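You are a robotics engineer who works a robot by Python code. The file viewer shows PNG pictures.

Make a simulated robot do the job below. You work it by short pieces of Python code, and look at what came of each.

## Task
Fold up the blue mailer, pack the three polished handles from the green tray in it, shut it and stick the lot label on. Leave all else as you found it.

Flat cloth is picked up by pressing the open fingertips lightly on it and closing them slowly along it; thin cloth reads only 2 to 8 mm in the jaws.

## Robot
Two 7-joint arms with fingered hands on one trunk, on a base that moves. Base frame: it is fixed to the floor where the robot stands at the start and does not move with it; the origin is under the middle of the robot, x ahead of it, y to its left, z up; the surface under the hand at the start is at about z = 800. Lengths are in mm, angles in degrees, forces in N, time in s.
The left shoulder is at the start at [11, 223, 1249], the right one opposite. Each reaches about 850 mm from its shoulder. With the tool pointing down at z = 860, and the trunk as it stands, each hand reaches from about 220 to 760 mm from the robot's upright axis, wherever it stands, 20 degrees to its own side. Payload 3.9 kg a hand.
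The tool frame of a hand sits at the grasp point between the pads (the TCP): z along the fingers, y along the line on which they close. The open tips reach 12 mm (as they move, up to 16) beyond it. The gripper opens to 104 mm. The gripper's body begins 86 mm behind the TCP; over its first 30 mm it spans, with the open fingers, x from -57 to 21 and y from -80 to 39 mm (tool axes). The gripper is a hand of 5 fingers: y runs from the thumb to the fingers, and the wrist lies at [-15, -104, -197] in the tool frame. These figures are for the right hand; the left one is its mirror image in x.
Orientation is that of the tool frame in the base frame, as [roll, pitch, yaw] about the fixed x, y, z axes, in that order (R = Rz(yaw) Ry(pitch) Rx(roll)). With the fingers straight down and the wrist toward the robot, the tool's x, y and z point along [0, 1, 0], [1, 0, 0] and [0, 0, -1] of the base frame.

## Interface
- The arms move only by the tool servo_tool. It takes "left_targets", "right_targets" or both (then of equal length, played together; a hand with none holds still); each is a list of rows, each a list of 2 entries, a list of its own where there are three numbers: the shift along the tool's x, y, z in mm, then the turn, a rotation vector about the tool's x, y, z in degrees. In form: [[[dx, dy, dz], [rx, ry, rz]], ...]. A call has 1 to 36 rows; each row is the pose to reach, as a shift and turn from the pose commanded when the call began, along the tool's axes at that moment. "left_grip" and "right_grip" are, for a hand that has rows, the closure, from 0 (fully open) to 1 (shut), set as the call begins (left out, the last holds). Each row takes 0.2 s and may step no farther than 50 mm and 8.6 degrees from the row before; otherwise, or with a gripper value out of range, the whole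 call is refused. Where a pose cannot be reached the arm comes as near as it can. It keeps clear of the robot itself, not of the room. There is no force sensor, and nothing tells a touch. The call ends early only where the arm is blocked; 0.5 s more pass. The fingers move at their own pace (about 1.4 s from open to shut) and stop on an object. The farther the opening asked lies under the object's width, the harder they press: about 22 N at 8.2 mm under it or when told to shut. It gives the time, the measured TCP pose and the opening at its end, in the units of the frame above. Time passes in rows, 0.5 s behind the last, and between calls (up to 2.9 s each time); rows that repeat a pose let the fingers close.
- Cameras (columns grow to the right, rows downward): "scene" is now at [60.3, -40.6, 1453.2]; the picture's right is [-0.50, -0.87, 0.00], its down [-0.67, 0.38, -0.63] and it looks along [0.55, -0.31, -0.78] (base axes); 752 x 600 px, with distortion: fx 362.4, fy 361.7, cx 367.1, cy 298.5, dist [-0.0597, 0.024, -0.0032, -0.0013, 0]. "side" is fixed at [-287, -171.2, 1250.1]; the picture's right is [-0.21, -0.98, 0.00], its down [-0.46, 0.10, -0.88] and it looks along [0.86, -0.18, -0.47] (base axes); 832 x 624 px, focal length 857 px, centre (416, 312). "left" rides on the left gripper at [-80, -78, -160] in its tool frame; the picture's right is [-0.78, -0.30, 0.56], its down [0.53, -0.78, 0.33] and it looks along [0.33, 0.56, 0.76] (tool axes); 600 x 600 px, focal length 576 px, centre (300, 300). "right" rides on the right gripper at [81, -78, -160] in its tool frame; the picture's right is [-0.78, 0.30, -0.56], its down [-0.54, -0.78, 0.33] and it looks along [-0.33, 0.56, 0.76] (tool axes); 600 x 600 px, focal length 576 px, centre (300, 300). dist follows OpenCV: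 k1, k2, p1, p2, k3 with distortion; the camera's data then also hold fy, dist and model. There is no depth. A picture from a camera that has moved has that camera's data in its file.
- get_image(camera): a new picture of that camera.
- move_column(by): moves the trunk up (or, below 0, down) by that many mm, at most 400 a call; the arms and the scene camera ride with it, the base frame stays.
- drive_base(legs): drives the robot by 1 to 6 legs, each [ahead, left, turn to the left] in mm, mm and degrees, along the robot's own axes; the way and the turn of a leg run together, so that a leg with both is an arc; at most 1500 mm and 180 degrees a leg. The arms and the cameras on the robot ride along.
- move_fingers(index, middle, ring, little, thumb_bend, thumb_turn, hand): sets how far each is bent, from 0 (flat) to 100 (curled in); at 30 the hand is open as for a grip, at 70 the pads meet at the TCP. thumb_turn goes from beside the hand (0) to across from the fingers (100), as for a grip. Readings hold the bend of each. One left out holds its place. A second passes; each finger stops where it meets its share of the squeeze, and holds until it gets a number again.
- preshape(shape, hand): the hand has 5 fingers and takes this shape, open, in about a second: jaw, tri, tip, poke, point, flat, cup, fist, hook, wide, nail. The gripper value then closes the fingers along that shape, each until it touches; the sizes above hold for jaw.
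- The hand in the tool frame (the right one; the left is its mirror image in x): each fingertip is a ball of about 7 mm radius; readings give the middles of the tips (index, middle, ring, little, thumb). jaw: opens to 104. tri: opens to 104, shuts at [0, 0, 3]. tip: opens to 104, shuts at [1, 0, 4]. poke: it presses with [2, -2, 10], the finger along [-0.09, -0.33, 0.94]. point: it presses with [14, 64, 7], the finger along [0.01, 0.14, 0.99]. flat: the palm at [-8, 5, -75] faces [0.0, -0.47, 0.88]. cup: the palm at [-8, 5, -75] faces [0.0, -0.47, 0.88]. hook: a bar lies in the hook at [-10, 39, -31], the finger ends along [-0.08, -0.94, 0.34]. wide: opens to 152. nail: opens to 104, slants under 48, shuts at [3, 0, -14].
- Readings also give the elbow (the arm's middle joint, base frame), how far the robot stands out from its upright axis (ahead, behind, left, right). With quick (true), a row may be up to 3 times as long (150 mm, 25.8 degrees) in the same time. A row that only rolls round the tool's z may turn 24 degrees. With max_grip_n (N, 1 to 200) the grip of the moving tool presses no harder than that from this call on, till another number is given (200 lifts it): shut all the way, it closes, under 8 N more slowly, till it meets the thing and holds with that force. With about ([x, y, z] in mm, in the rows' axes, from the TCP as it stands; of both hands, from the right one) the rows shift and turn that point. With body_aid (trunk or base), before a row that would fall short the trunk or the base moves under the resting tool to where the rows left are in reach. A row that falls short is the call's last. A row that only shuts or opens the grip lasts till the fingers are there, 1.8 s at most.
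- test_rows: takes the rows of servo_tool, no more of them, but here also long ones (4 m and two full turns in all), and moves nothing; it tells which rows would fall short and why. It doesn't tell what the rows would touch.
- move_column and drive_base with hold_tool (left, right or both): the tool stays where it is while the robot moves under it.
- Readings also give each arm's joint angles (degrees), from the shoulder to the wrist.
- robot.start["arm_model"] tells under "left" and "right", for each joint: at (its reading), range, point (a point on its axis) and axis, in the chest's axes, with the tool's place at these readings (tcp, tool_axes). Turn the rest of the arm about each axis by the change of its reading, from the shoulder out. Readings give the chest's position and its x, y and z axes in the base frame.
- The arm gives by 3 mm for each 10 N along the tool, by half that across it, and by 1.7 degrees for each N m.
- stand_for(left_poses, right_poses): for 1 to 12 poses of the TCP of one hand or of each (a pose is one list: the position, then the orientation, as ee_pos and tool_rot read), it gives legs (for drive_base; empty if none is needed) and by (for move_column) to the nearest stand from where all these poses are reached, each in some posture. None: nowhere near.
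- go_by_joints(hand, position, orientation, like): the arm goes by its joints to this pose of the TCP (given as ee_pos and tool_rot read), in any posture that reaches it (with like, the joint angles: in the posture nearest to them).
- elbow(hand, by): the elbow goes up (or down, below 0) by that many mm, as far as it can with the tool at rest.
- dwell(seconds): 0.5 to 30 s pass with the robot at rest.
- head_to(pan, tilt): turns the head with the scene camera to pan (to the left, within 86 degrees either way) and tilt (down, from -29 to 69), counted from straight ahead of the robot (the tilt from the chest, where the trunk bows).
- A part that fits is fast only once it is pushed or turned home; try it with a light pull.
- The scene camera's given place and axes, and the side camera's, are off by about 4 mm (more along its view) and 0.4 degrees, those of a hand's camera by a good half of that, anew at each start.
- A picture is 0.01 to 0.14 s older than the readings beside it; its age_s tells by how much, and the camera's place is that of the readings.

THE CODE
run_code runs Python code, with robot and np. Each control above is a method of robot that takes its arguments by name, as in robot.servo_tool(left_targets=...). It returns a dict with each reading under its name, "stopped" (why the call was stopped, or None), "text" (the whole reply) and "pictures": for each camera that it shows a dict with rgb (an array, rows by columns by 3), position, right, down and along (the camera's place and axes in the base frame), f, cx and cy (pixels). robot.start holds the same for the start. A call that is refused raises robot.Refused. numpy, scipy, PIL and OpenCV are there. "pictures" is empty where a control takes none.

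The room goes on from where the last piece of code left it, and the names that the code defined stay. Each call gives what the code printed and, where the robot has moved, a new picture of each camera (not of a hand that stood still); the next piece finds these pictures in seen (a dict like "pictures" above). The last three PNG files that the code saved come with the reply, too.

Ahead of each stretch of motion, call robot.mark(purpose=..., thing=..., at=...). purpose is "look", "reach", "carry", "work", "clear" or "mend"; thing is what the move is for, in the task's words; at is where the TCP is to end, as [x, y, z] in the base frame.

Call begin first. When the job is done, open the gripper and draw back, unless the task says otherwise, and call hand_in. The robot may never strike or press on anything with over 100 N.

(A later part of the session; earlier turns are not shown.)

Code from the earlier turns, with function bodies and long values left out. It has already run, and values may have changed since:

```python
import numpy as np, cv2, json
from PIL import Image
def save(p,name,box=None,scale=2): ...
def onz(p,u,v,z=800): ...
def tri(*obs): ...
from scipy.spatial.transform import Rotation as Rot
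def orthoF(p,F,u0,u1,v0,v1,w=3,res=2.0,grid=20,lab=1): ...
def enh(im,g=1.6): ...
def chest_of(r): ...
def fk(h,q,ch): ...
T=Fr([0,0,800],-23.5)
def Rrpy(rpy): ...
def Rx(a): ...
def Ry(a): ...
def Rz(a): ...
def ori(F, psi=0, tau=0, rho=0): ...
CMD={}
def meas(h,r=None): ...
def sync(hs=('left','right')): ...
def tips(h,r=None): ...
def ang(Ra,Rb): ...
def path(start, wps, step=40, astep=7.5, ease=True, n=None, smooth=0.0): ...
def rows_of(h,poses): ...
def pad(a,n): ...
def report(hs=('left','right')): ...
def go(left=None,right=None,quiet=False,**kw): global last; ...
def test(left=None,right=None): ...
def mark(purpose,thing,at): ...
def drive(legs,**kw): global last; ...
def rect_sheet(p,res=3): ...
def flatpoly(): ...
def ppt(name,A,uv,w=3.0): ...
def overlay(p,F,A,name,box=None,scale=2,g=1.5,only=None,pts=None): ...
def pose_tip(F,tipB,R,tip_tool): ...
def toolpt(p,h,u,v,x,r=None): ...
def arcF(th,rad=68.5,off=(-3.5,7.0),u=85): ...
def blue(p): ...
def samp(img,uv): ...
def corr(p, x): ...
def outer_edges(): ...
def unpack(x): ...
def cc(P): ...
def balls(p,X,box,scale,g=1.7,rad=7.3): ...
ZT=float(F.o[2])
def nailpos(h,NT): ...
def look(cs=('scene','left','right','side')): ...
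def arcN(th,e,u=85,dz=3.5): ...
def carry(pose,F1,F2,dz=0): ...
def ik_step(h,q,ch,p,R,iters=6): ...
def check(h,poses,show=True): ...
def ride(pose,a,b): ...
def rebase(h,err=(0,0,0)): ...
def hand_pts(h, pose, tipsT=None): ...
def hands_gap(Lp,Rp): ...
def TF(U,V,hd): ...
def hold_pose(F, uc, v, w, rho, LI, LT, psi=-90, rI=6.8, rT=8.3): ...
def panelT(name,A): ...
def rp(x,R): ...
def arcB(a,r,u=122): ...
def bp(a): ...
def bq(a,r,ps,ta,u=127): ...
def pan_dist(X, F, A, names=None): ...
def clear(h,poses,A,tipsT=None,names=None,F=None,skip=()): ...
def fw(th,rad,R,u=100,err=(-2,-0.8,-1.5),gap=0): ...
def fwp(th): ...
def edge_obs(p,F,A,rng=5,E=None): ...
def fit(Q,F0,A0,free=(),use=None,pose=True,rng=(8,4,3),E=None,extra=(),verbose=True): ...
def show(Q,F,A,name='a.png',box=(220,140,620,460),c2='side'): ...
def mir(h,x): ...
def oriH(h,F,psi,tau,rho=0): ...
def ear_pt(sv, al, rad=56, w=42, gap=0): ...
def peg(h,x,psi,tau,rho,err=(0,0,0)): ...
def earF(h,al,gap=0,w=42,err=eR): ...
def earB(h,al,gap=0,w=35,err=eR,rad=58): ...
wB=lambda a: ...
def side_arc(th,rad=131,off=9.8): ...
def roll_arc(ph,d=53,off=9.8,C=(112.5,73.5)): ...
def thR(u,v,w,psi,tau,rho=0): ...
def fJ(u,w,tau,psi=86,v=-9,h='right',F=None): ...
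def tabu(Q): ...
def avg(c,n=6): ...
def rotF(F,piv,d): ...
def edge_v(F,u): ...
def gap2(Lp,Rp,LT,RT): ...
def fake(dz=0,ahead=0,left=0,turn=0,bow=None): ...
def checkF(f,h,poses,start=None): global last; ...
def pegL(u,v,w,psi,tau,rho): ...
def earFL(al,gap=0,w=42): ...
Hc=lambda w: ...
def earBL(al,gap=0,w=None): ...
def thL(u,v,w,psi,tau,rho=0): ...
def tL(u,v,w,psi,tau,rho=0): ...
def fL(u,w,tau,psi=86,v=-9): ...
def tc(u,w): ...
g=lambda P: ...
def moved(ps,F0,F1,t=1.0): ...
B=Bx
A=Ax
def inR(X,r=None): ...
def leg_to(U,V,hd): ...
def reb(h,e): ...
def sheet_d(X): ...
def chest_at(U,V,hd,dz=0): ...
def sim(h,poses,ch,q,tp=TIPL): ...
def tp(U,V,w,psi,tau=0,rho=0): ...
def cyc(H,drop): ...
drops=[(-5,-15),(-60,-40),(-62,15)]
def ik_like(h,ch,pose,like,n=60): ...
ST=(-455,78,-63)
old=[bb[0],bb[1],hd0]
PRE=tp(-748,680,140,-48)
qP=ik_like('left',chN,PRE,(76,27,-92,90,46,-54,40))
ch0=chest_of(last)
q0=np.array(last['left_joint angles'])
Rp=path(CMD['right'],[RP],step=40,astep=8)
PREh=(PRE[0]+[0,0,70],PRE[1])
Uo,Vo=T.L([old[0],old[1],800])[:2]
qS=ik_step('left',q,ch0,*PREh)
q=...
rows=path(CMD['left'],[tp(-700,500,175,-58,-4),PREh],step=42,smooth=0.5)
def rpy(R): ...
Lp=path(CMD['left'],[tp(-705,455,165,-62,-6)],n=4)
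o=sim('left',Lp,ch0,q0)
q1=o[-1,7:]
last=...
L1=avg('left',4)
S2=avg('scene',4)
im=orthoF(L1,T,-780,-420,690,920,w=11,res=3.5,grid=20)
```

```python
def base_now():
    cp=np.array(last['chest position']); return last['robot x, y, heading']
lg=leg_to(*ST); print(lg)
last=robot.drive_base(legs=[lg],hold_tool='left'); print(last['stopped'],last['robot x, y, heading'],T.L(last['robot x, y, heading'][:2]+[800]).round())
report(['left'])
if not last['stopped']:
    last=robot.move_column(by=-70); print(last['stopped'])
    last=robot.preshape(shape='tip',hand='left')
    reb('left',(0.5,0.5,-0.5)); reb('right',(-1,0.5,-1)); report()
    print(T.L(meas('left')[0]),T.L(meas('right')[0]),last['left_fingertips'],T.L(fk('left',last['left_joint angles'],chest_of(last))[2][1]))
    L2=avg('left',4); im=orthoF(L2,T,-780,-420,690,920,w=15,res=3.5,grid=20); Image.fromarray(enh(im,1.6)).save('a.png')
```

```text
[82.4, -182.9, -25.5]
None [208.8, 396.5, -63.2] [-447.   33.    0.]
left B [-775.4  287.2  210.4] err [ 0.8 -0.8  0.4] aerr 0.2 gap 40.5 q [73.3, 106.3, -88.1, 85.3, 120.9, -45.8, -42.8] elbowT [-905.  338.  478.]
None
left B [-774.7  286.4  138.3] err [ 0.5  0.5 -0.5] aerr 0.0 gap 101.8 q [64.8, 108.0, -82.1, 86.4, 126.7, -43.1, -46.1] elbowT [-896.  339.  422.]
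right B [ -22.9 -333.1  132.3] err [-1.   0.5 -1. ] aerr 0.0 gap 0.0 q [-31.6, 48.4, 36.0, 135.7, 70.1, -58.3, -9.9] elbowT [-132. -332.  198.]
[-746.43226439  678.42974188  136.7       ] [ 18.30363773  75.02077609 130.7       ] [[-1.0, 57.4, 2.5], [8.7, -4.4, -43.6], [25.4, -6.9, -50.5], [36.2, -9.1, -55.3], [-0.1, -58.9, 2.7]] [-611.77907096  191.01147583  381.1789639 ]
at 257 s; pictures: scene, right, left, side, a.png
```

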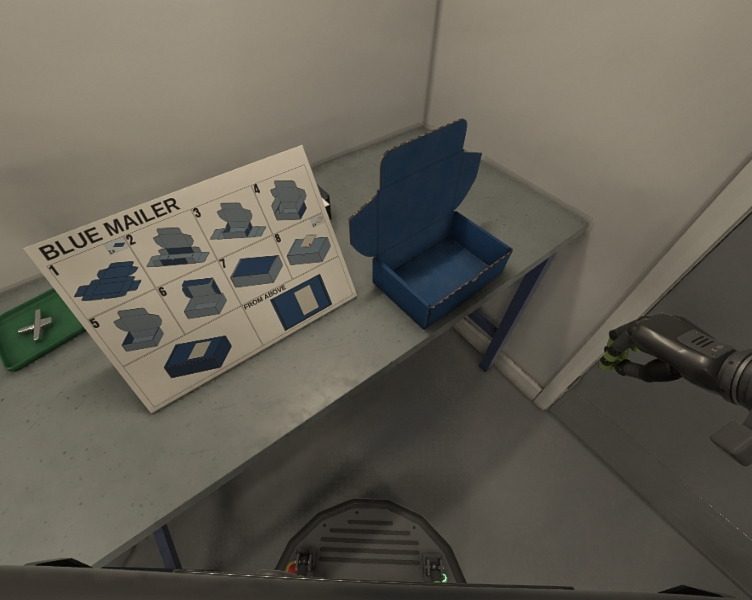

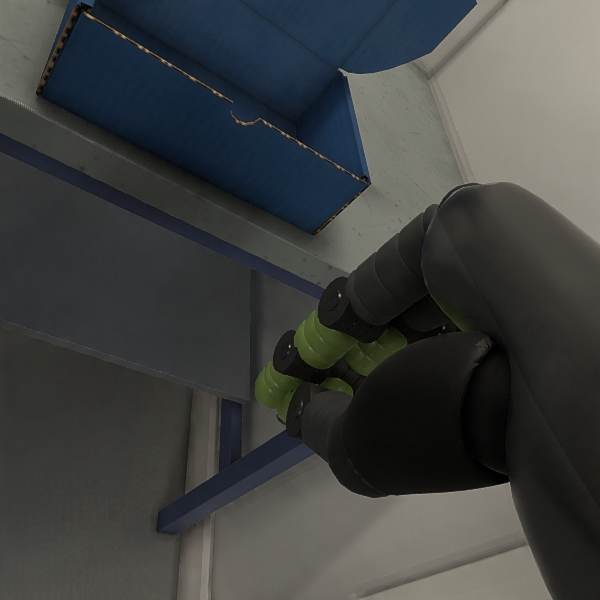

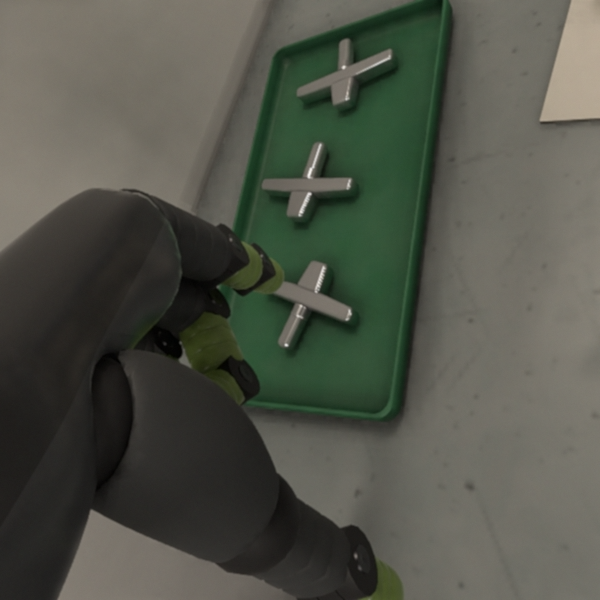

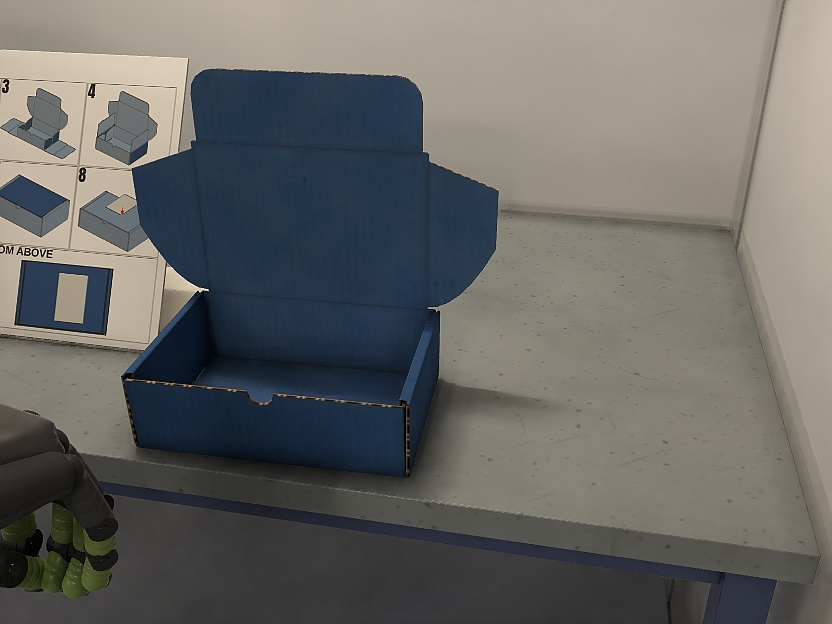

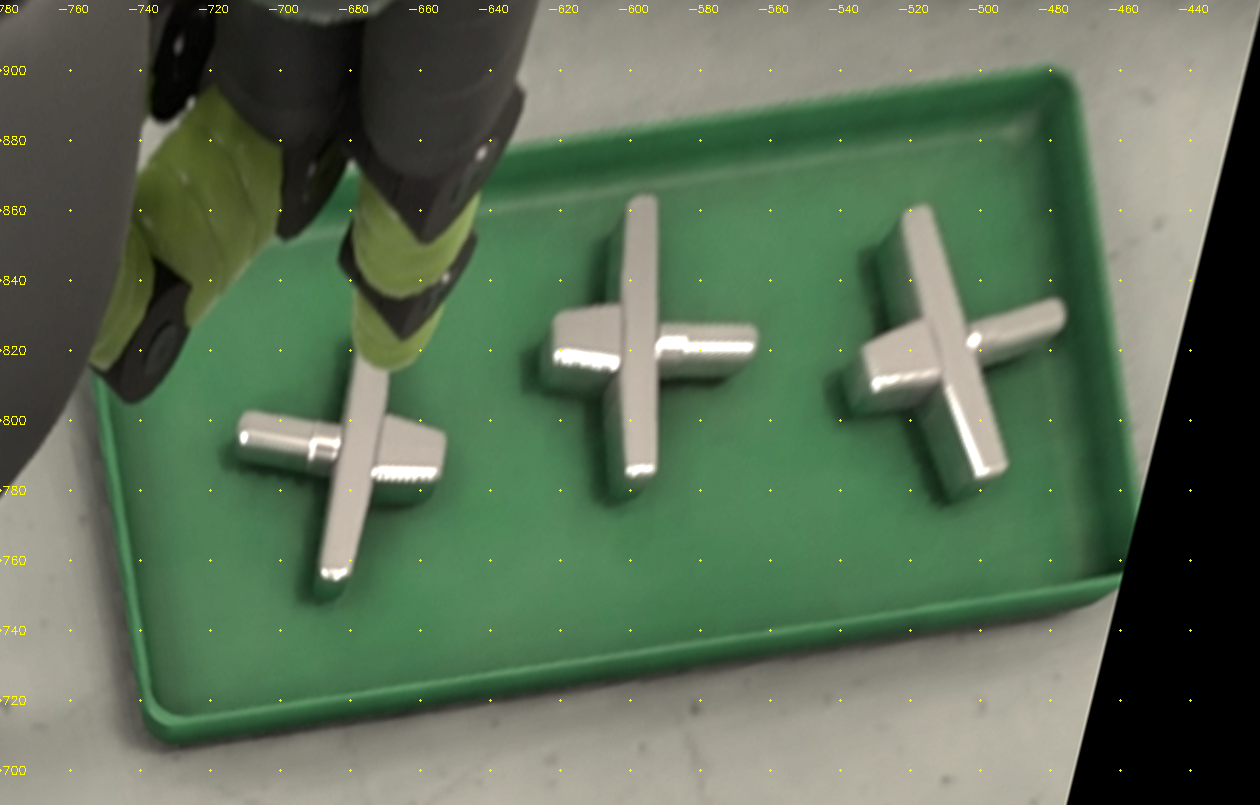

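```python
def leg_to(U,V,hd):
    x,y,h=last['robot x, y, heading']; t=hd-h; d=Rz(-h-t/2+1e-9)@(T.W([U,V,0])-[x,y,800]); k=1/np.sinc(t/360)
    return [round(float(d[0]*k),1),round(float(d[1]*k),1),round(float(t),1)]
lg=leg_to(-447,82,last['robot x, y, heading'][2]); print(lg)
drive([lg]); reb('left',(0.5,0.5,-0.5)); reb('right',(-1,0.5,-1))
print(T.L(meas('left')[0]),T.L(fk('left',last['left_joint angles'],chest_of(last))[2][1]))
ch=chest_of(last)
HH=[(-677.7,792.5,-53),(-597.3,823,-45),(-509.5,820.5,-34)]
wps=sum([cyc(H,d) for H,d in zip(HH,drops)],[])[2:]; ps=path(CMD['left'],wps,step=45)
o=sim('left',ps,ch,last['left_joint angles'])
print('reach %.0f..%.0f arm %.0f hand %.0f wall %.0f'%(o[:,0].min(),o[:,0].max(),o[:,1].min(),o[:,2].min(),o[:,3].min()),o[:,7:].min(0).round(),o[:,7:].max(0).round())
Q=look(('scene','side','right')); Bx,Ax=fit(Q,B,A,free=('back','front'),rng=(8,5,4,3)); print(T.L(Bx.o),Bx.hd)
```

```text
[37.3, 31.1, 0.0]
drive None [256.4, 379.2, -63.4] T [-450.   84.    0.] [372.0, 370.0, 726.0, 549.0]
[-746.48929472  726.7114853   137.5       ] [-613.00568417  239.41863118  381.76423463]
reach 271..584 arm 32 hand 25 wall 43 [ 61.  -8. -88.  52.  44. -69. -58.] [ 88. 105. -59. 137. 135. -34.  50.]
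shift [1.77 6.03 0.34] {'back': 88.8, 'front': 87.3} {'scene': 141, 'side': 112, 'right': 49} med 0.84
[ 35.78534096 414.57686429  -1.58637419] -21.948366669489392
at 259 s; pictures: scene, right, left, side
```

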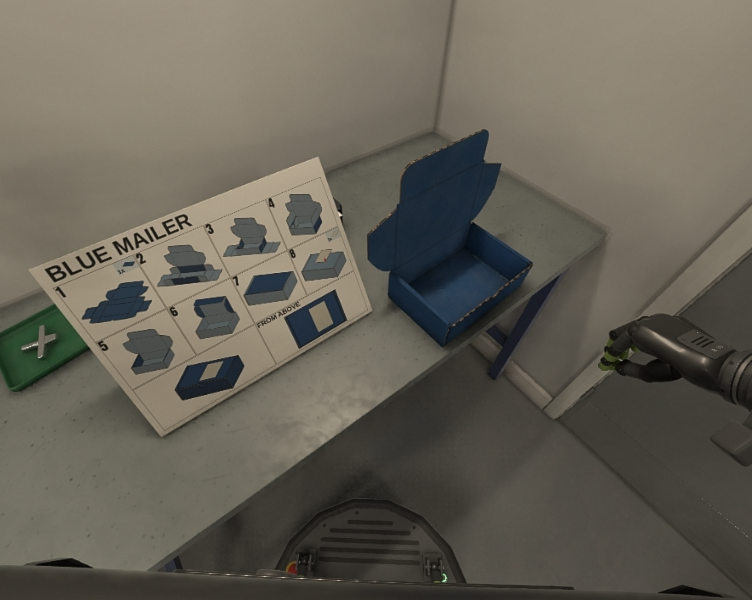

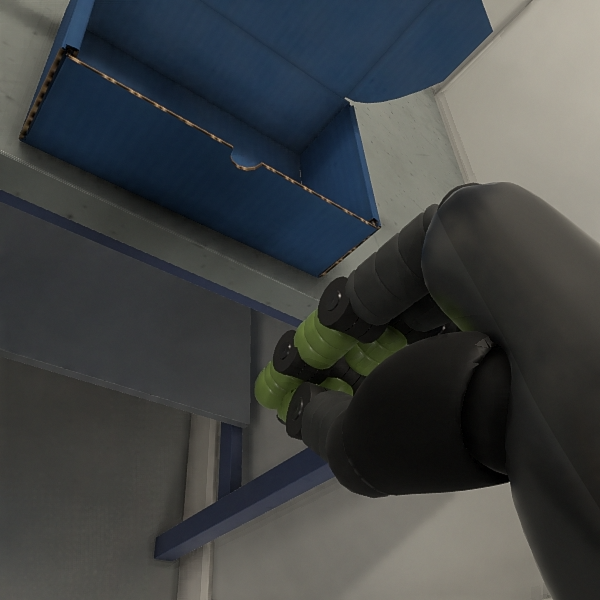

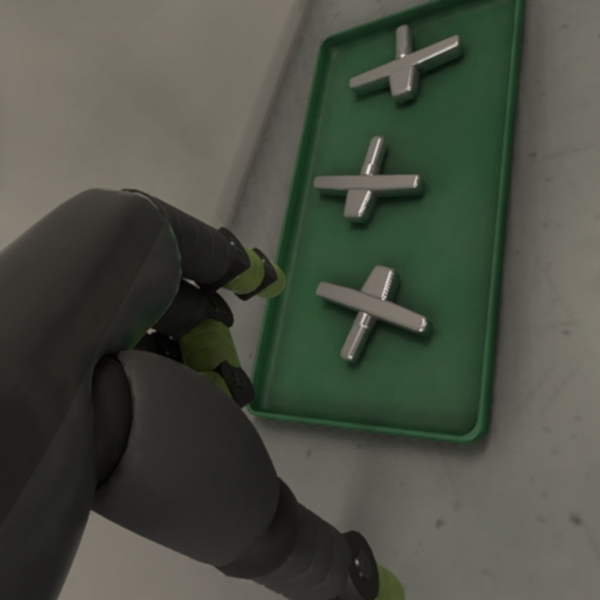

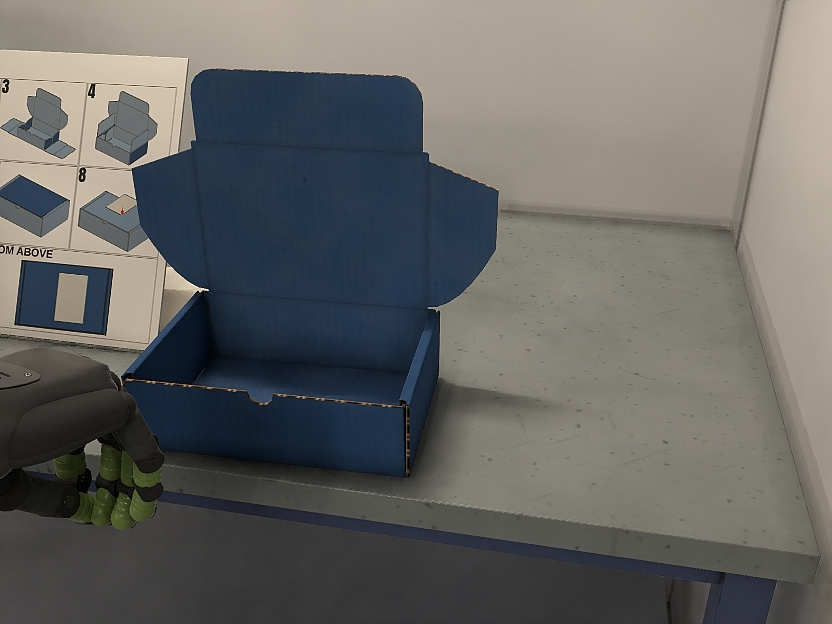

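```python
B=Bx; A=Ax
L3=avg('left',3)
for nm,obs in [('H1',[(L1,362,326),(L2,312,299),(L3,372,305)]),('H2',[(L1,359,223),(L2,309,185),(L3,367,182)]),('H3',[(L1,390,122),(L2,346,74),(L3,405,63)])]:
    X,e=tri(*obs); print(nm,T.L(X).round(1)+[0,0,1.6],e,[T.L(onz(p,u,v,ZT+15)).round(1)[:2] for p,u,v in obs])
H=HH[0]
ps=path(CMD['left'],[tp(H[0]-15,H[1]-12,85,H[2]),tp(H[0],H[1],48,H[2])],step=36,smooth=0.4)
mark('reach','first handle in the green tray',tp(H[0],H[1],16,H[2])[0])
r=go(left=ps,left_grip=0.5)
print(T.L(meas('left')[0]),last['left_fingertips'],T.L(tips('left'))[[0,4]].round(1))
Lc=avg('left',3); im=orthoF(Lc,T,H[0]-70,H[0]+70,H[1]-60,H[1]+60,w=13.4,res=6,grid=10); Image.fromarray(enh(im,1.6)).save('a.png')
```

```text
H1 [-674.8  802.3   -3.1] [2.0, 1.5, 0.5] [array([-680.1,  792. ]), array([-678.1,  787.4]), array([-679.3,  790.4])]
H2 [-597.5  821.6   13.9] [1.1, 1.0, 0.4] [array([-598.7,  821.7]), array([-597.2,  820.2]), array([-598.3,  820.3])]
H3 [-506.9  821.    13.9] [1.2, 0.8, 0.8] [array([-507.9,  821.5]), array([-507.2,  819.6]), array([-508.4,  819.2])]
left B [-699.8  396.8   47.3] err [ 3.1 -0.4 -0.7] aerr 0.4 gap 51.9 q [61.4, 86.7, -84.9, 68.3, 130.1, -38.4, -53.8] elbowT [-837.  471.  365.]
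[-674.54878263  792.23196089   45.7       ] [[0.2, 33.2, 3.3], [9.3, -4.5, -47.0], [24.8, -7.2, -55.9], [35.9, -8.5, -60.7], [-0.4, -34.0, 2.3]] [[-648.3  812.6   42.3]
 [-701.3  771.3   43.5]]
at 261 s; pictures: scene, left, side, a.png
```

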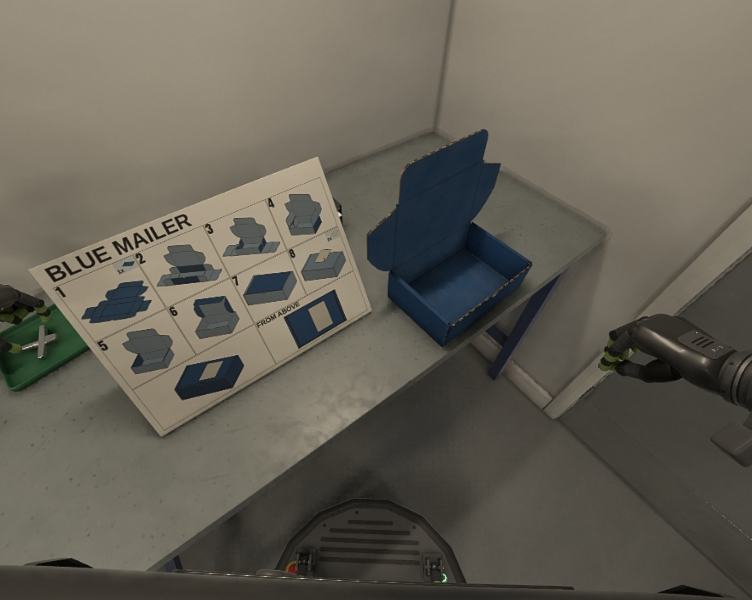

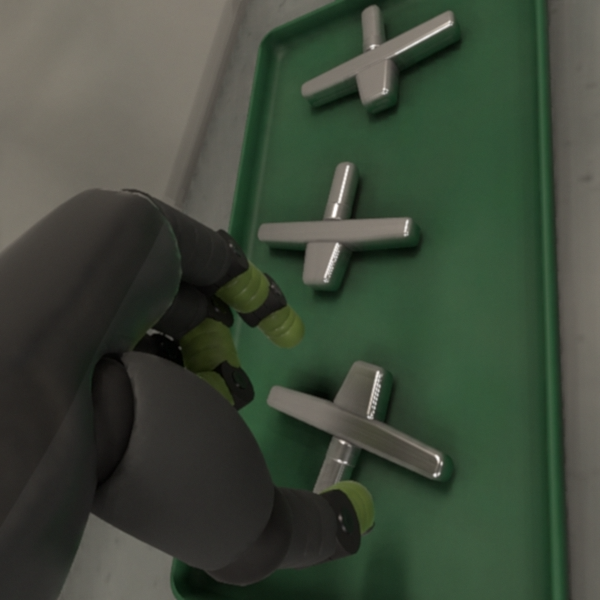

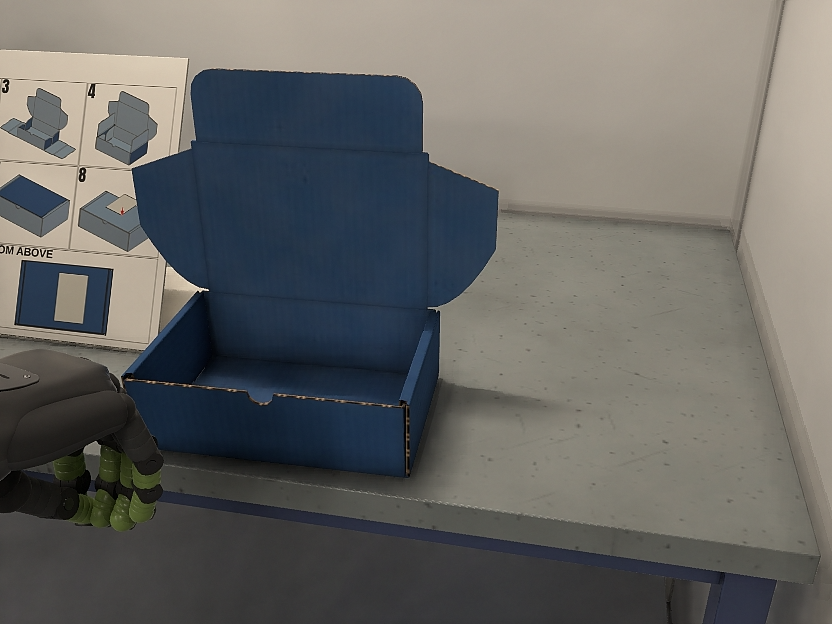

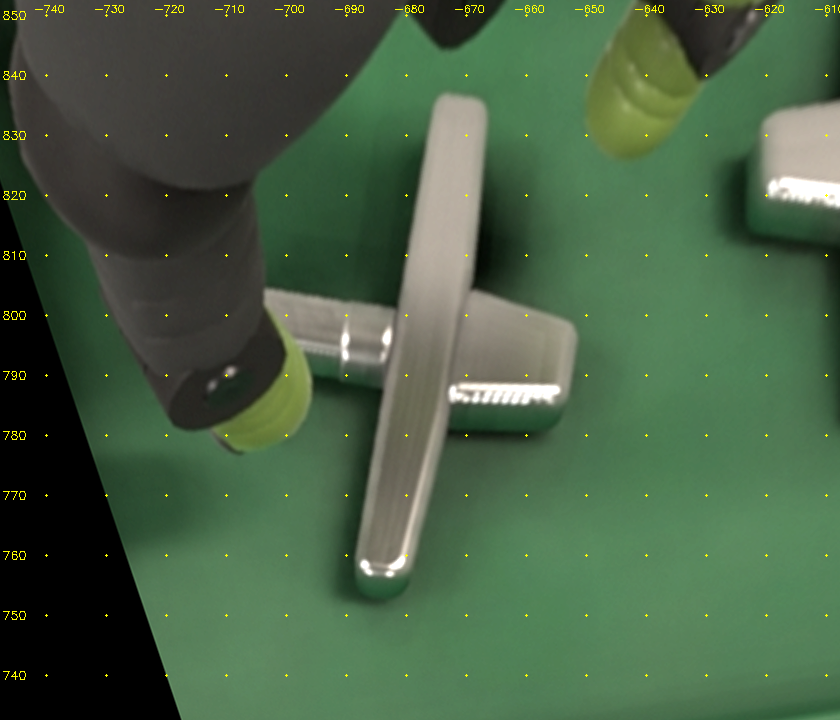

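```python
def pick(U,V,psi,w=15.0):
    ps=[tp(U,V,34,psi),tp(U,V,21,psi),tp(U,V,w,psi)]
    r=go(left=ps); print(T.L(tips('left'))[[0,4]].round(1))
    r=go(left=[ps[-1]],left_grip=1.0,max_grip_n=15,quiet=True)
    print('gap',last['left_finger_gap'],last['left_fingertips'][0],last['left_fingertips'][4],last['clock'])
    return r
r=pick(-680.3,795.8,-49)
```

```text
left B [-703.7  400.5   18.3] err [1.8 0.  3.3] aerr 0.1 gap 52.1 q [57.6, 84.3, -85.9, 65.5, 134.6, -33.4, -55.2] elbowT [-830.  482.  357.]
[[-653.6  817.8   13.5]
 [-703.9  773.2   14.3]]
gap 41.8 [0.3, 27.7, 4.5] [-0.1, -29.1, 2.7] 263.0
at 263 s; pictures: scene, left, side
```

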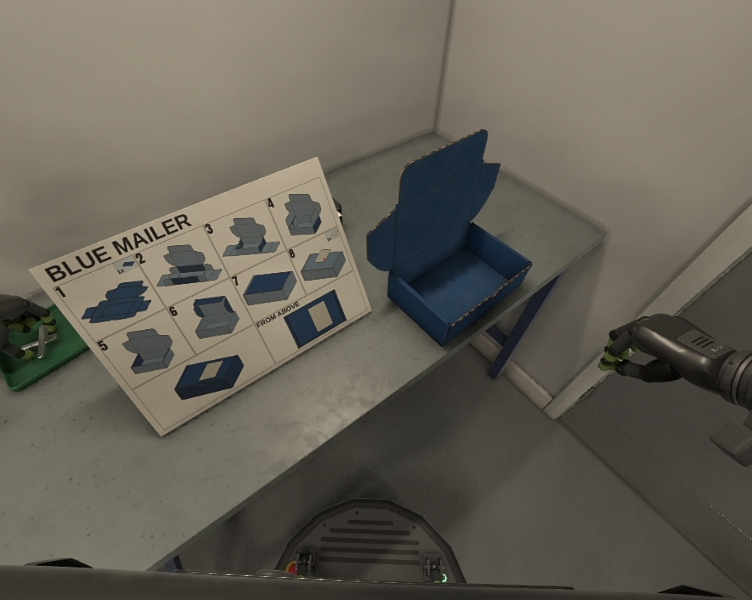

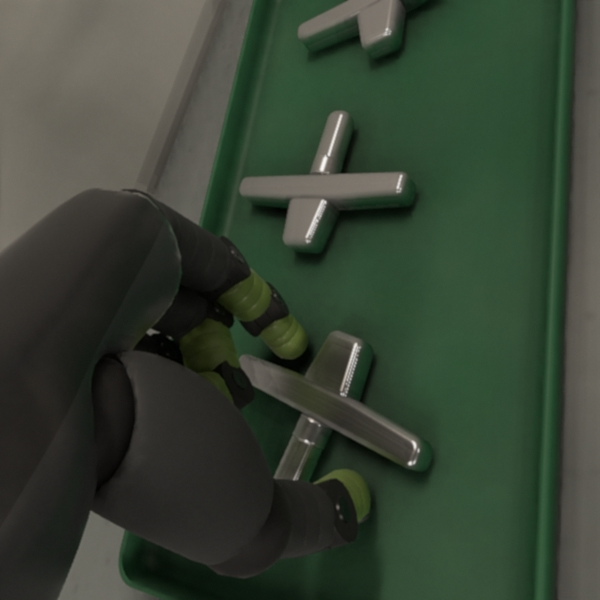

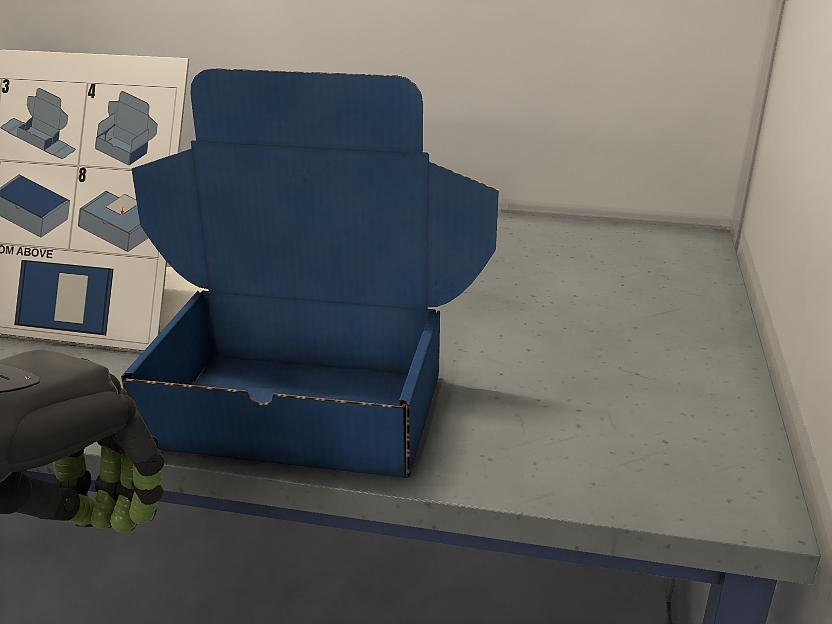

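```python
p=tp(-680.3,795.8,19.6,-49)
r=go(left=[p,p,p,p])
print('gap',last['left_finger_gap'],last['left_fingertips'][0],last['left_fingertips'][4],last['left_bend'],last['clock'])
```

```text
left B [-704.3  401.5   20.3] err [1.2 1.1 0.7] aerr 0.1 gap 17.8 q [58.0, 84.7, -85.8, 66.0, 133.5, -33.7, -54.3] elbowT [-831.  480.  356.]
gap 17.8 [-2.3, 15.4, 3.3] [0.0, -17.3, 3.0] [64.0, 95.0, 97.0, 98.0, 62.0, 100.0] 264.3
at 264 s; pictures: scene, left, side
```

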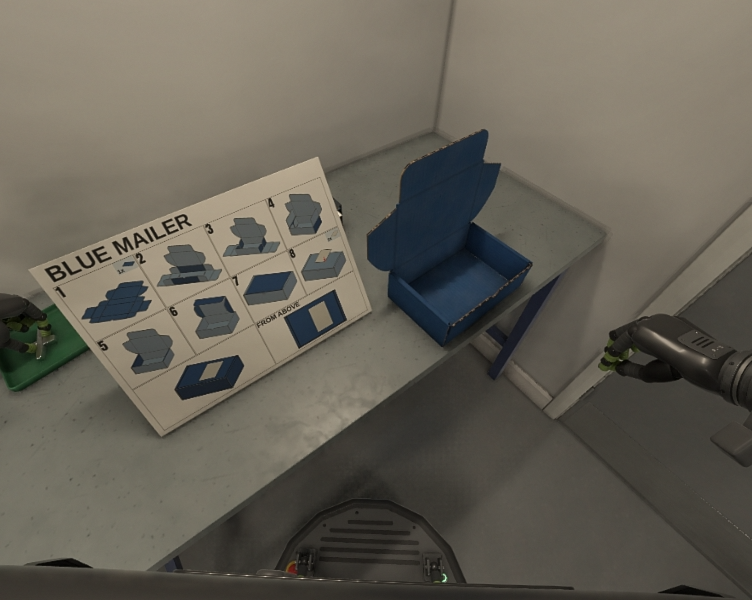

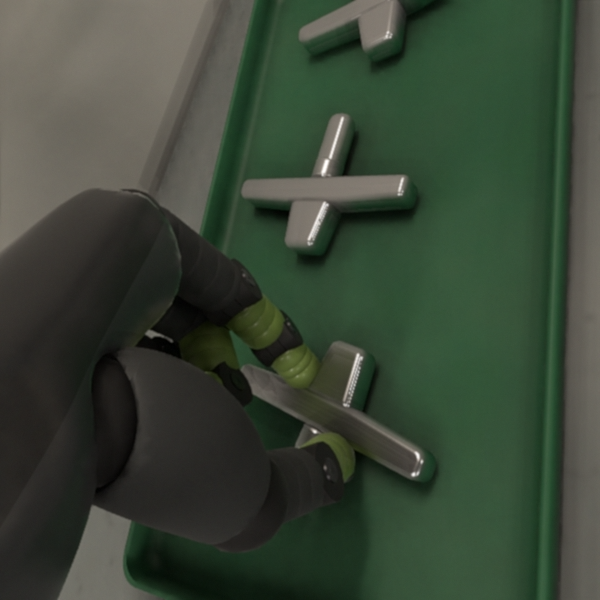

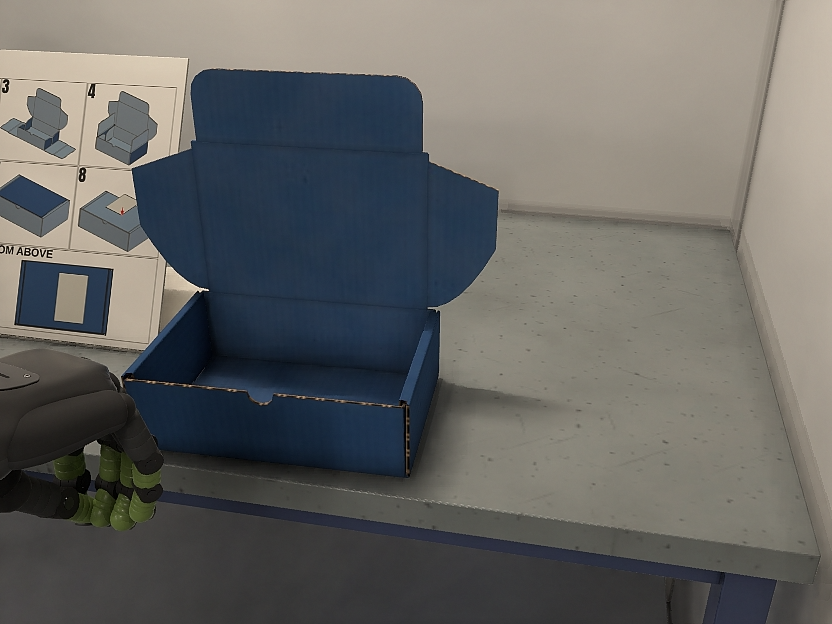

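```python
mark('carry','first handle',B.W([-5,-15,18]))
ps=[tp(-680.3,795.8,w,-49) for w in (23,30,40,50)]
r=go(left=ps)
print('gap',last['left_finger_gap'],last['left_fingertips'][0],last['left_fingertips'][4],last['left_bend'],last['clock'])
```

```text
left B [-705.6  400.8   49.8] err [-0.1  0.3 -0.2] aerr 0.1 gap 17.8 q [60.6, 87.4, -83.8, 69.0, 127.7, -36.8, -48.9] elbowT [-843.  470.  368.]
gap 17.8 [0.3, 14.4, 4.1] [0.0, -17.3, 3.0] [64.0, 100.0, 100.0, 100.0, 62.0, 100.0] 265.7
at 266 s; pictures: scene, left, side
```

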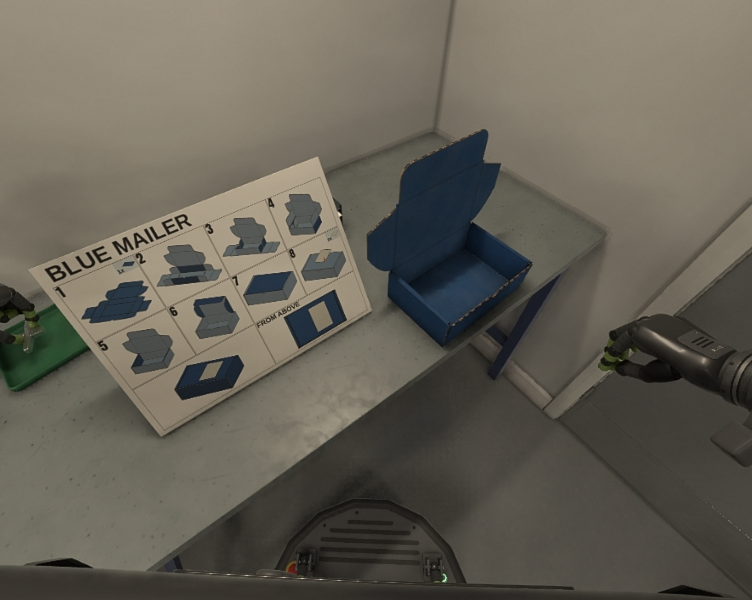

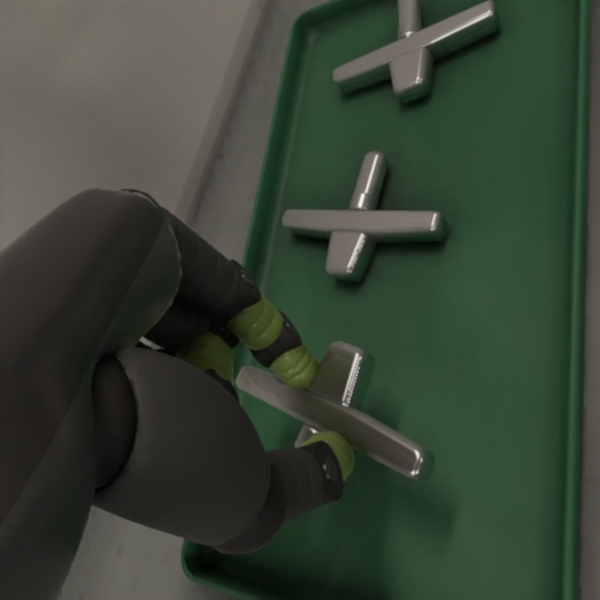

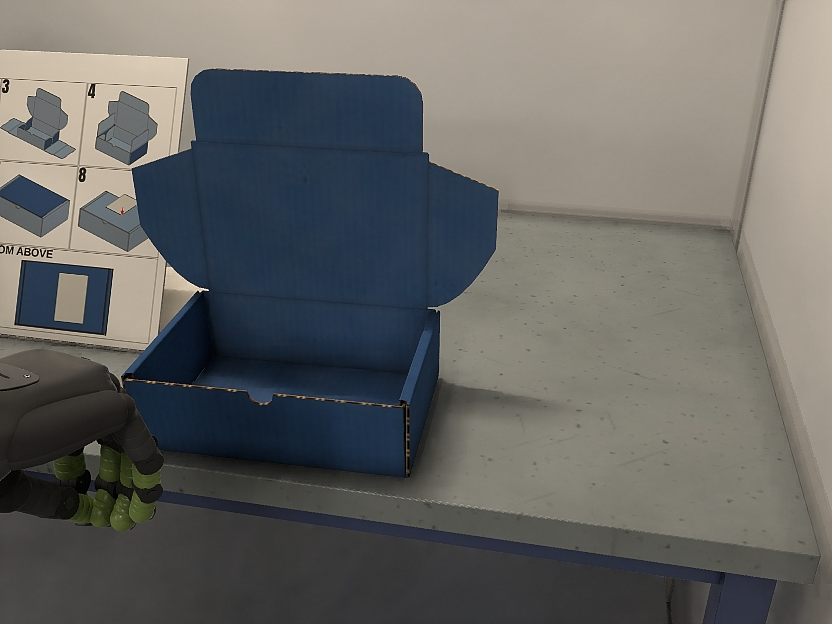

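```python
def cross_pts(u,v,psi,off,sgn):
    a=np.radians(psi+off); d=np.array([-np.sin(a),np.cos(a)]); n=np.array([np.cos(a),np.sin(a)])*sgn; c=np.array([u,v])
    return [(c+d*s,5) for s in np.linspace(-35,35,9)]+[(c+n*s,8.5) for s in (8,16)]+[(c-n*s,5) for s in (12,20,28)]
OFF=[(41,1),(45,-1),(48,-1)]
ch=chest_of(last); Sh=fk('left',last['left_joint angles'],ch)[2][1]
rng=np.random.default_rng(0); cand=[]
TP40=[[0,28,4],[9.5,-4,-47],[25,-7,-55],[36,-8,-61],[0,-28,3]]
for u in range(-70,61,8):
  for v in range(-28,41,6):
    for psi in (-40,-55,-70,-85,-100):
        ps=(B.W([u,v,18]),ori(B,psi,0,0)); rc=np.linalg.norm(ps[0]+ps[1]@[15,-104,-197]-Sh)
        if rc>592: continue
        c=clear('left',[ps],A,TP40,names=['front','back','lid','inL','topL','dustL']); m=min(x[0] for x in c.values())
        if m>=7: cand.append((u,v,psi,m,rc))
print(len(cand)); best=[]
CP=[[cross_pts(c[0],c[1],c[2],*o) for c in cand] for o in OFF]
CP=[[(np.array([p for p,r in x]),np.array([r for p,r in x])) for x in y] for y in CP]
wall=lambda x:min((111-abs(x[0][:,0])-x[1]).min(),(75.5+x[0][:,1]-x[1]).min(),(75.5-x[0][:,1]-x[1]).min()+8)
ok=[[i for i in range(len(cand)) if wall(CP[k][i])>=12] for k in range(3)]
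dd=lambda a,b:(np.linalg.norm(a[0][:,None]-b[0][None],axis=2)-a[1][:,None]-b[1][None]).min()
for it in range(60000):
    i,j,k=[rng.choice(o) for o in ok]; s=min(dd(CP[0][i],CP[1][j]),dd(CP[0][i],CP[2][k]),dd(CP[1][j],CP[2][k]))
    if s>0: best.append((round(s,1),cand[i],cand[j],cand[k]))
best.sort(reverse=True)
for b_ in best[:8]: print(b_[0],[np.round(x).tolist() for x in b_[1:]])
```

```text
125
at 266 s; pictures: none, as the robot has not moved
```

```python
ca=np.array(cand); print(ca.min(0),ca.max(0),[len(o) for o in ok])
cand=[]
for u in range(-66,71,6):
  for v in range(-34,41,6):
    for psi in (-40,-55,-70,-85,-100):
      for tau,rho in ((0,0),(-10,0),(0,10),(-8,8),(10,0)):
        ps=(B.W([u,v,19]),ori(B,psi,tau,rho)); rc=np.linalg.norm(ps[0]+ps[1]@[15,-104,-197]-Sh)
        if rc>600: continue
        c=clear('left',[ps],A,TP40[1:4],names=['front','back','lid','inL','topL','dustL']); m=min(x[0] for x in c.values())
        if m>=6: cand.append((u,v,psi,tau,rho,m,rc)); break
print(len(cand)); best=[]
CP=[[cross_pts(c[0],c[1],c[2],*o) for c in cand] for o in OFF]
CP=[[(np.array([p for p,r in x]),np.array([r for p,r in x])) for x in y] for y in CP]
ok=[[i for i in range(len(cand)) if wall(CP[k][i])>=10] for k in range(3)]; print([len(o) for o in ok])
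I=[rng.choice(o,120000) for o in ok]; ca=np.array(cand)
for i,j,k in zip(*I):
    if min(np.hypot(*(ca[i,:2]-ca[j,:2])),np.hypot(*(ca[i,:2]-ca[k,:2])),np.hypot(*(ca[k,:2]-ca[j,:2])))<48: continue
    s=min(dd(CP[0][i],CP[1][j]),dd(CP[0][i],CP[2][k]),dd(CP[1][j],CP[2][k]))
    if s>0: best.append((round(s,1),cand[i],cand[j],cand[k]))
best.sort(reverse=True)
for b_ in best[:10]: print(b_[0],[np.round(x).astype(int).tolist() for x in b_[1:]])
```

```text
[ -54.          -28.         -100.            8.1         546.93336229] [  2.           8.         -40.          38.1        591.91696635] [113, 113, 113]
561
[519, 504, 504]
12.8 [[24, 20, -85, -8, 8, 8, 599], [30, -34, -100, -8, 8, 15, 599], [-54, -4, -70, 10, 0, 6, 570]]
12.6 [[18, 20, -85, -8, 8, 8, 594], [-42, -10, -85, 0, 0, 7, 555], [24, -34, -100, -10, 0, 17, 600]]
12.6 [[18, 20, -85, -8, 8, 8, 594], [-60, -10, -40, 0, 0, 8, 547], [24, -34, -100, -10, 0, 17, 600]]
11.2 [[-48, -22, -40, 10, 0, 12, 578], [36, -28, -70, -10, 0, 16, 595], [0, 8, -55, -8, 8, 11, 588]]
10.8 [[12, 14, -70, -8, 8, 8, 588], [-54, -4, -55, 0, 10, 9, 557], [30, -34, -100, -8, 8, 15, 599]]
9.6 [[-48, -22, -70, 0, 10, 7, 547], [30, -34, -100, -8, 8, 15, 599], [18, 14, -85, -8, 8, 14, 592]]
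9.1 [[-6, 14, -70, 0, 10, 6, 593], [30, -34, -100, -8, 8, 15, 599], [-48, -28, -70, 0, 10, 7, 546]]
9.0 [[-18, 20, -85, 0, 10, 8, 579], [24, -34, -100, -10, 0, 17, 600], [-48, -34, -100, 10, 0, 10, 582]]
8.9 [[-42, -10, -85, 0, 0, 7, 555], [12, 20, -85, -8, 8, 8, 588], [18, -34, -100, -10, 0, 17, 594]]
8.7 [[12, 14, -70, -8, 8, 8, 588], [-54, 2, -55, 0, 10, 9, 558], [36, -28, -70, -10, 0, 16, 595]]
at 266 s; pictures: none, as the robot has not moved
```

```python
DR=[(18,14,-85,-8,9),(-41,-10,-85,0,0),(24,-34,-100,-10,0)]
def bp(d,w,du=0,dv=0): return (B.W([d[0]+du,d[1]+dv,w]),ori(B,d[2],d[3],d[4]))
def over(H,d):
    return [tp(H[0]+0.12*(-560-H[0]),H[1]-10,170,H[2]-2),tp(H[0]+0.55*(-560-H[0]),745,285,-56,-4),tp(-495,640,322,-62,-7),tp(-335,490,280,-72,-9),tp(-170,412,190,-80,-9),bp(d,120,-30,-12),bp(d,70,-2,-2)]
H=(-680.3,795.8,-49); d=DR[0]
ps=path(CMD['left'],over(H,d),step=42,smooth=0.9)+[bp(d,48),bp(d,32),bp(d,25),bp(d,22)]
o=sim('left',ps,ch,last['left_joint angles'])
print(len(ps),'reach %.0f..%.0f arm %.0f hand %.0f wall %.0f'%(o[:,0].min(),o[:,0].max(),o[:,1].min(),o[:,2].min(),o[:,3].min()),o[:,7:].min(0).round(),o[:,7:].max(0).round())
print('handle-sheet',min(sheet_d(p+R@[x,y,16]) for p,R in ps for x,y in ((28,28),(-28,-28),(25,-25),(-25,25))))
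print(clear('left',ps[:-3],A,TP40)); print(hands_gap(ps,[CMD['right']]))
t=test(left=ps[:36])
```

```text
32 reach 279..590 arm 32 hand 31 wall 72 [ 63.  -9. -86.  49.  42. -71. -45.] [ 82.  96. -57. 135. 123. -39.  47.]
handle-sheet 23.173881442080578
{'lid': (15.6, 28, 18), 'tuck': (22.8, 22, 18), 'dustL': (23.7, 22, 18), 'floor': (29.9, 28, 23), 'back': (35.7, 28, 18)}
(132, 'row', 27, (10, 15))
every row is in reach
left fingertips at the last pose, as now bent (base frame): [[369.0, -236.0, 818.0], [376.0, -213.0, 879.0], [391.0, -213.0, 887.0], [402.0, -215.0, 893.0], [379.0, -207.0, 815.0]]
at 266 s; pictures: scene, side
```

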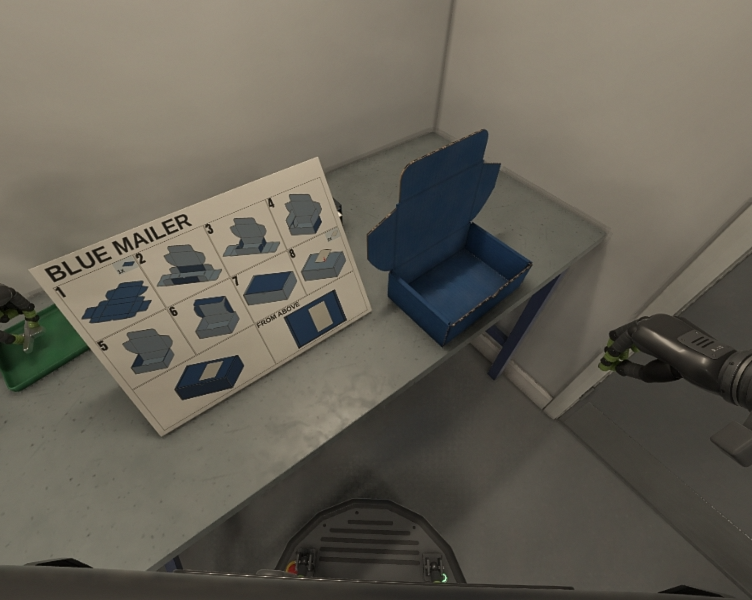

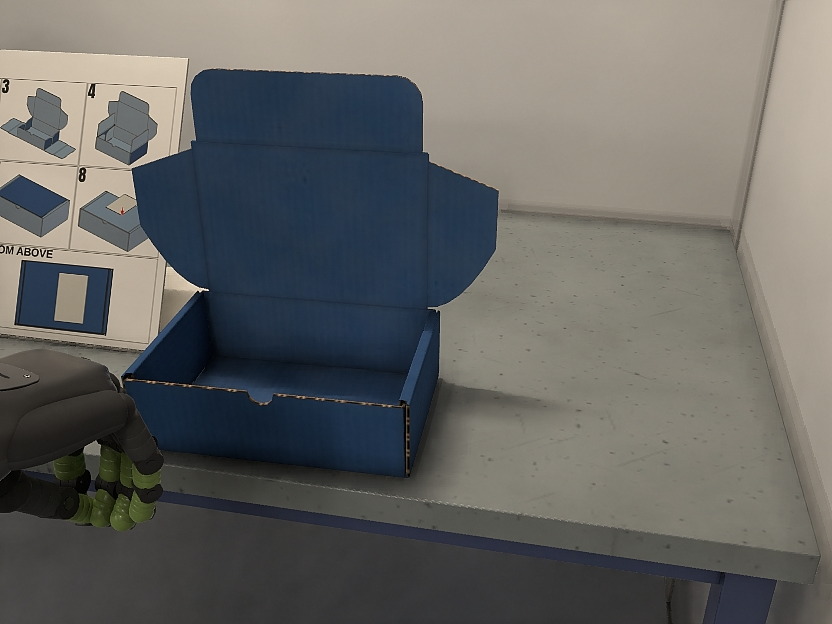

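```python
for (p,R),x in zip(ps,o): print(T.L(p).round(),x[:4].round(),x[4:7].round())
```

```text
[-678.  794.   69.] [533. 188. 124.  72.] [-851.  466.  372.]
[-673.  791.  110.] [522. 187. 114.  75.] [-859.  457.  380.]
[-667.  786.  150.] [513. 191. 115.  79.] [-865.  451.  386.]
[-656.  778.  188.] [503. 196. 122.  88.] [-869.  446.  390.]
[-641.  766.  224.] [490. 201. 133. 101.] [-873.  441.  392.]
[-624.  753.  258.] [477. 209. 136. 115.] [-874.  440.  394.]
[-602.  734.  283.] [460. 210. 108. 134.] [-874.  439.  394.]
[-574.  710.  296.] [436. 202.  74. 160.] [-874.  439.  394.]
[-544.  683.  305.] [410. 194.  43. 187.] [-872.  442.  394.]
[-514.  656.  314.] [386. 191.  31. 214.] [-866.  449.  392.]
[-484.  629.  315.] [363. 187.  33. 241.] [-859.  458.  390.]
[-454.  602.  310.] [340. 180.  36. 269.] [-848.  470.  388.]
[-425.  574.  302.] [318. 174.  46. 298.] [-832.  485.  384.]
[-395.  547.  294.] [301. 168.  67. 326.] [-810.  502.  378.]
[-366.  519.  286.] [286. 157.  83. 354.] [-782.  521.  372.]
[-335.  494.  276.] [279. 138.  93. 379.] [-748.  539.  365.]
[-303.  475.  261.] [282. 111. 101. 399.] [-708.  553.  355.]
[-270.  459.  243.] [292.  88. 107. 415.] [-669.  561.  342.]
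[-236.  443.  225.] [307.  68. 112. 432.] [-631.  564.  330.]
[-203.  428.  206.] [327.  42. 118. 448.] [-594.  561.  317.]
[-168.  416.  189.] [353.  32. 120. 460.] [-560.  555.  306.]
[-131.  413.  174.] [385.  37. 121. 465.] [-525.  545.  301.]
[-92. 414. 160.] [422.  46. 127. 467.] [-492.  533.  298.]
[-53. 415. 146.] [459.  59. 129. 468.] [-459.  517.  296.]
[-15. 415. 132.] [498.  77. 142. 469.] [-428.  497.  296.]
[ 19. 418. 112.] [533.  95. 156. 469.] [-401.  474.  293.]
[ 44. 424.  83.] [563. 109. 147. 463.] [-382.  451.  283.]
[ 51. 427.  68.] [575. 110. 140. 460.] [-376.  441.  278.]
[ 53. 429.  46.] [583. 108. 130. 458.] [-374.  433.  269.]
[ 53. 429.  30.] [587. 106. 122. 458.] [-373.  428.  262.]
[ 53. 429.  23.] [589. 106. 119. 458.] [-372.  426.  259.]
[ 53. 429.  20.] [590. 106. 118. 458.] [-372.  424.  258.]
at 266 s; pictures: none, as the robot has not moved
```

```python
last=robot.elbow(hand='left',by=60); print(last['stopped']); report(['left'])
def over(H,d):
    return [tp(H[0]+0.12*(-560-H[0]),H[1]-10,175,H[2]-2),tp(H[0]+0.55*(-560-H[0]),748,295,-56,-4),tp(-495,640,335,-62,-7),tp(-335,485,290,-72,-9),tp(-170,405,195,-80,-9),bp(d,120,-30,-12),bp(d,70,-2,-2)]
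ps=path(CMD['left'],over(H,d),step=42,smooth=0.9)+[bp(d,48),bp(d,32),bp(d,25),bp(d,22)]
def simrep(ps):
    o=sim('left',ps,chest_of(last),last['left_joint angles'])
    print(len(ps),'reach %.0f..%.0f arm %.0f hand %.0f wall %.0f'%(o[:,0].min(),o[:,0].max(),o[:,1].min(),o[:,2].min(),o[:,3].min()),o[:,7:].min(0).round(),o[:,7:].max(0).round()); return o
o=simrep(ps)
print('handle-sheet',min(sheet_d(p+R@[x,y,16]) for p,R in ps for x,y in ((28,28),(-28,-28),(25,-25),(-25,25))))
if o[:,1].min()>55:
    mark('carry','first handle',ps[-1][0])
    r=go(left=ps); print(last['left_finger_gap'])
```

```text
None
left B [-706.2  402.1   51.2] err [-0.7  1.6  1.2] aerr 0.1 gap 17.0 q [97.0, 86.1, -125.0, 68.2, 134.9, -34.4, -52.9] elbowT [-835.  476.  381.]
33 reach 277..593 arm 117 hand 44 wall 72 [  80.  -11. -124.   48.   50.  -71.  -47.] [124.  95. -98. 135. 127. -30.  65.]
handle-sheet 34.54529674381296
left B [21.9 15.6 21.2] err [ 3.9  1.6 -0.8] aerr 0.3 gap 17.3 q [71.1, -8.5, -92.9, 47.7, 46.5, -37.1, 27.6] elbowT [-368.  426.  276.]
17.3
at 275 s; pictures: scene, left, side
```

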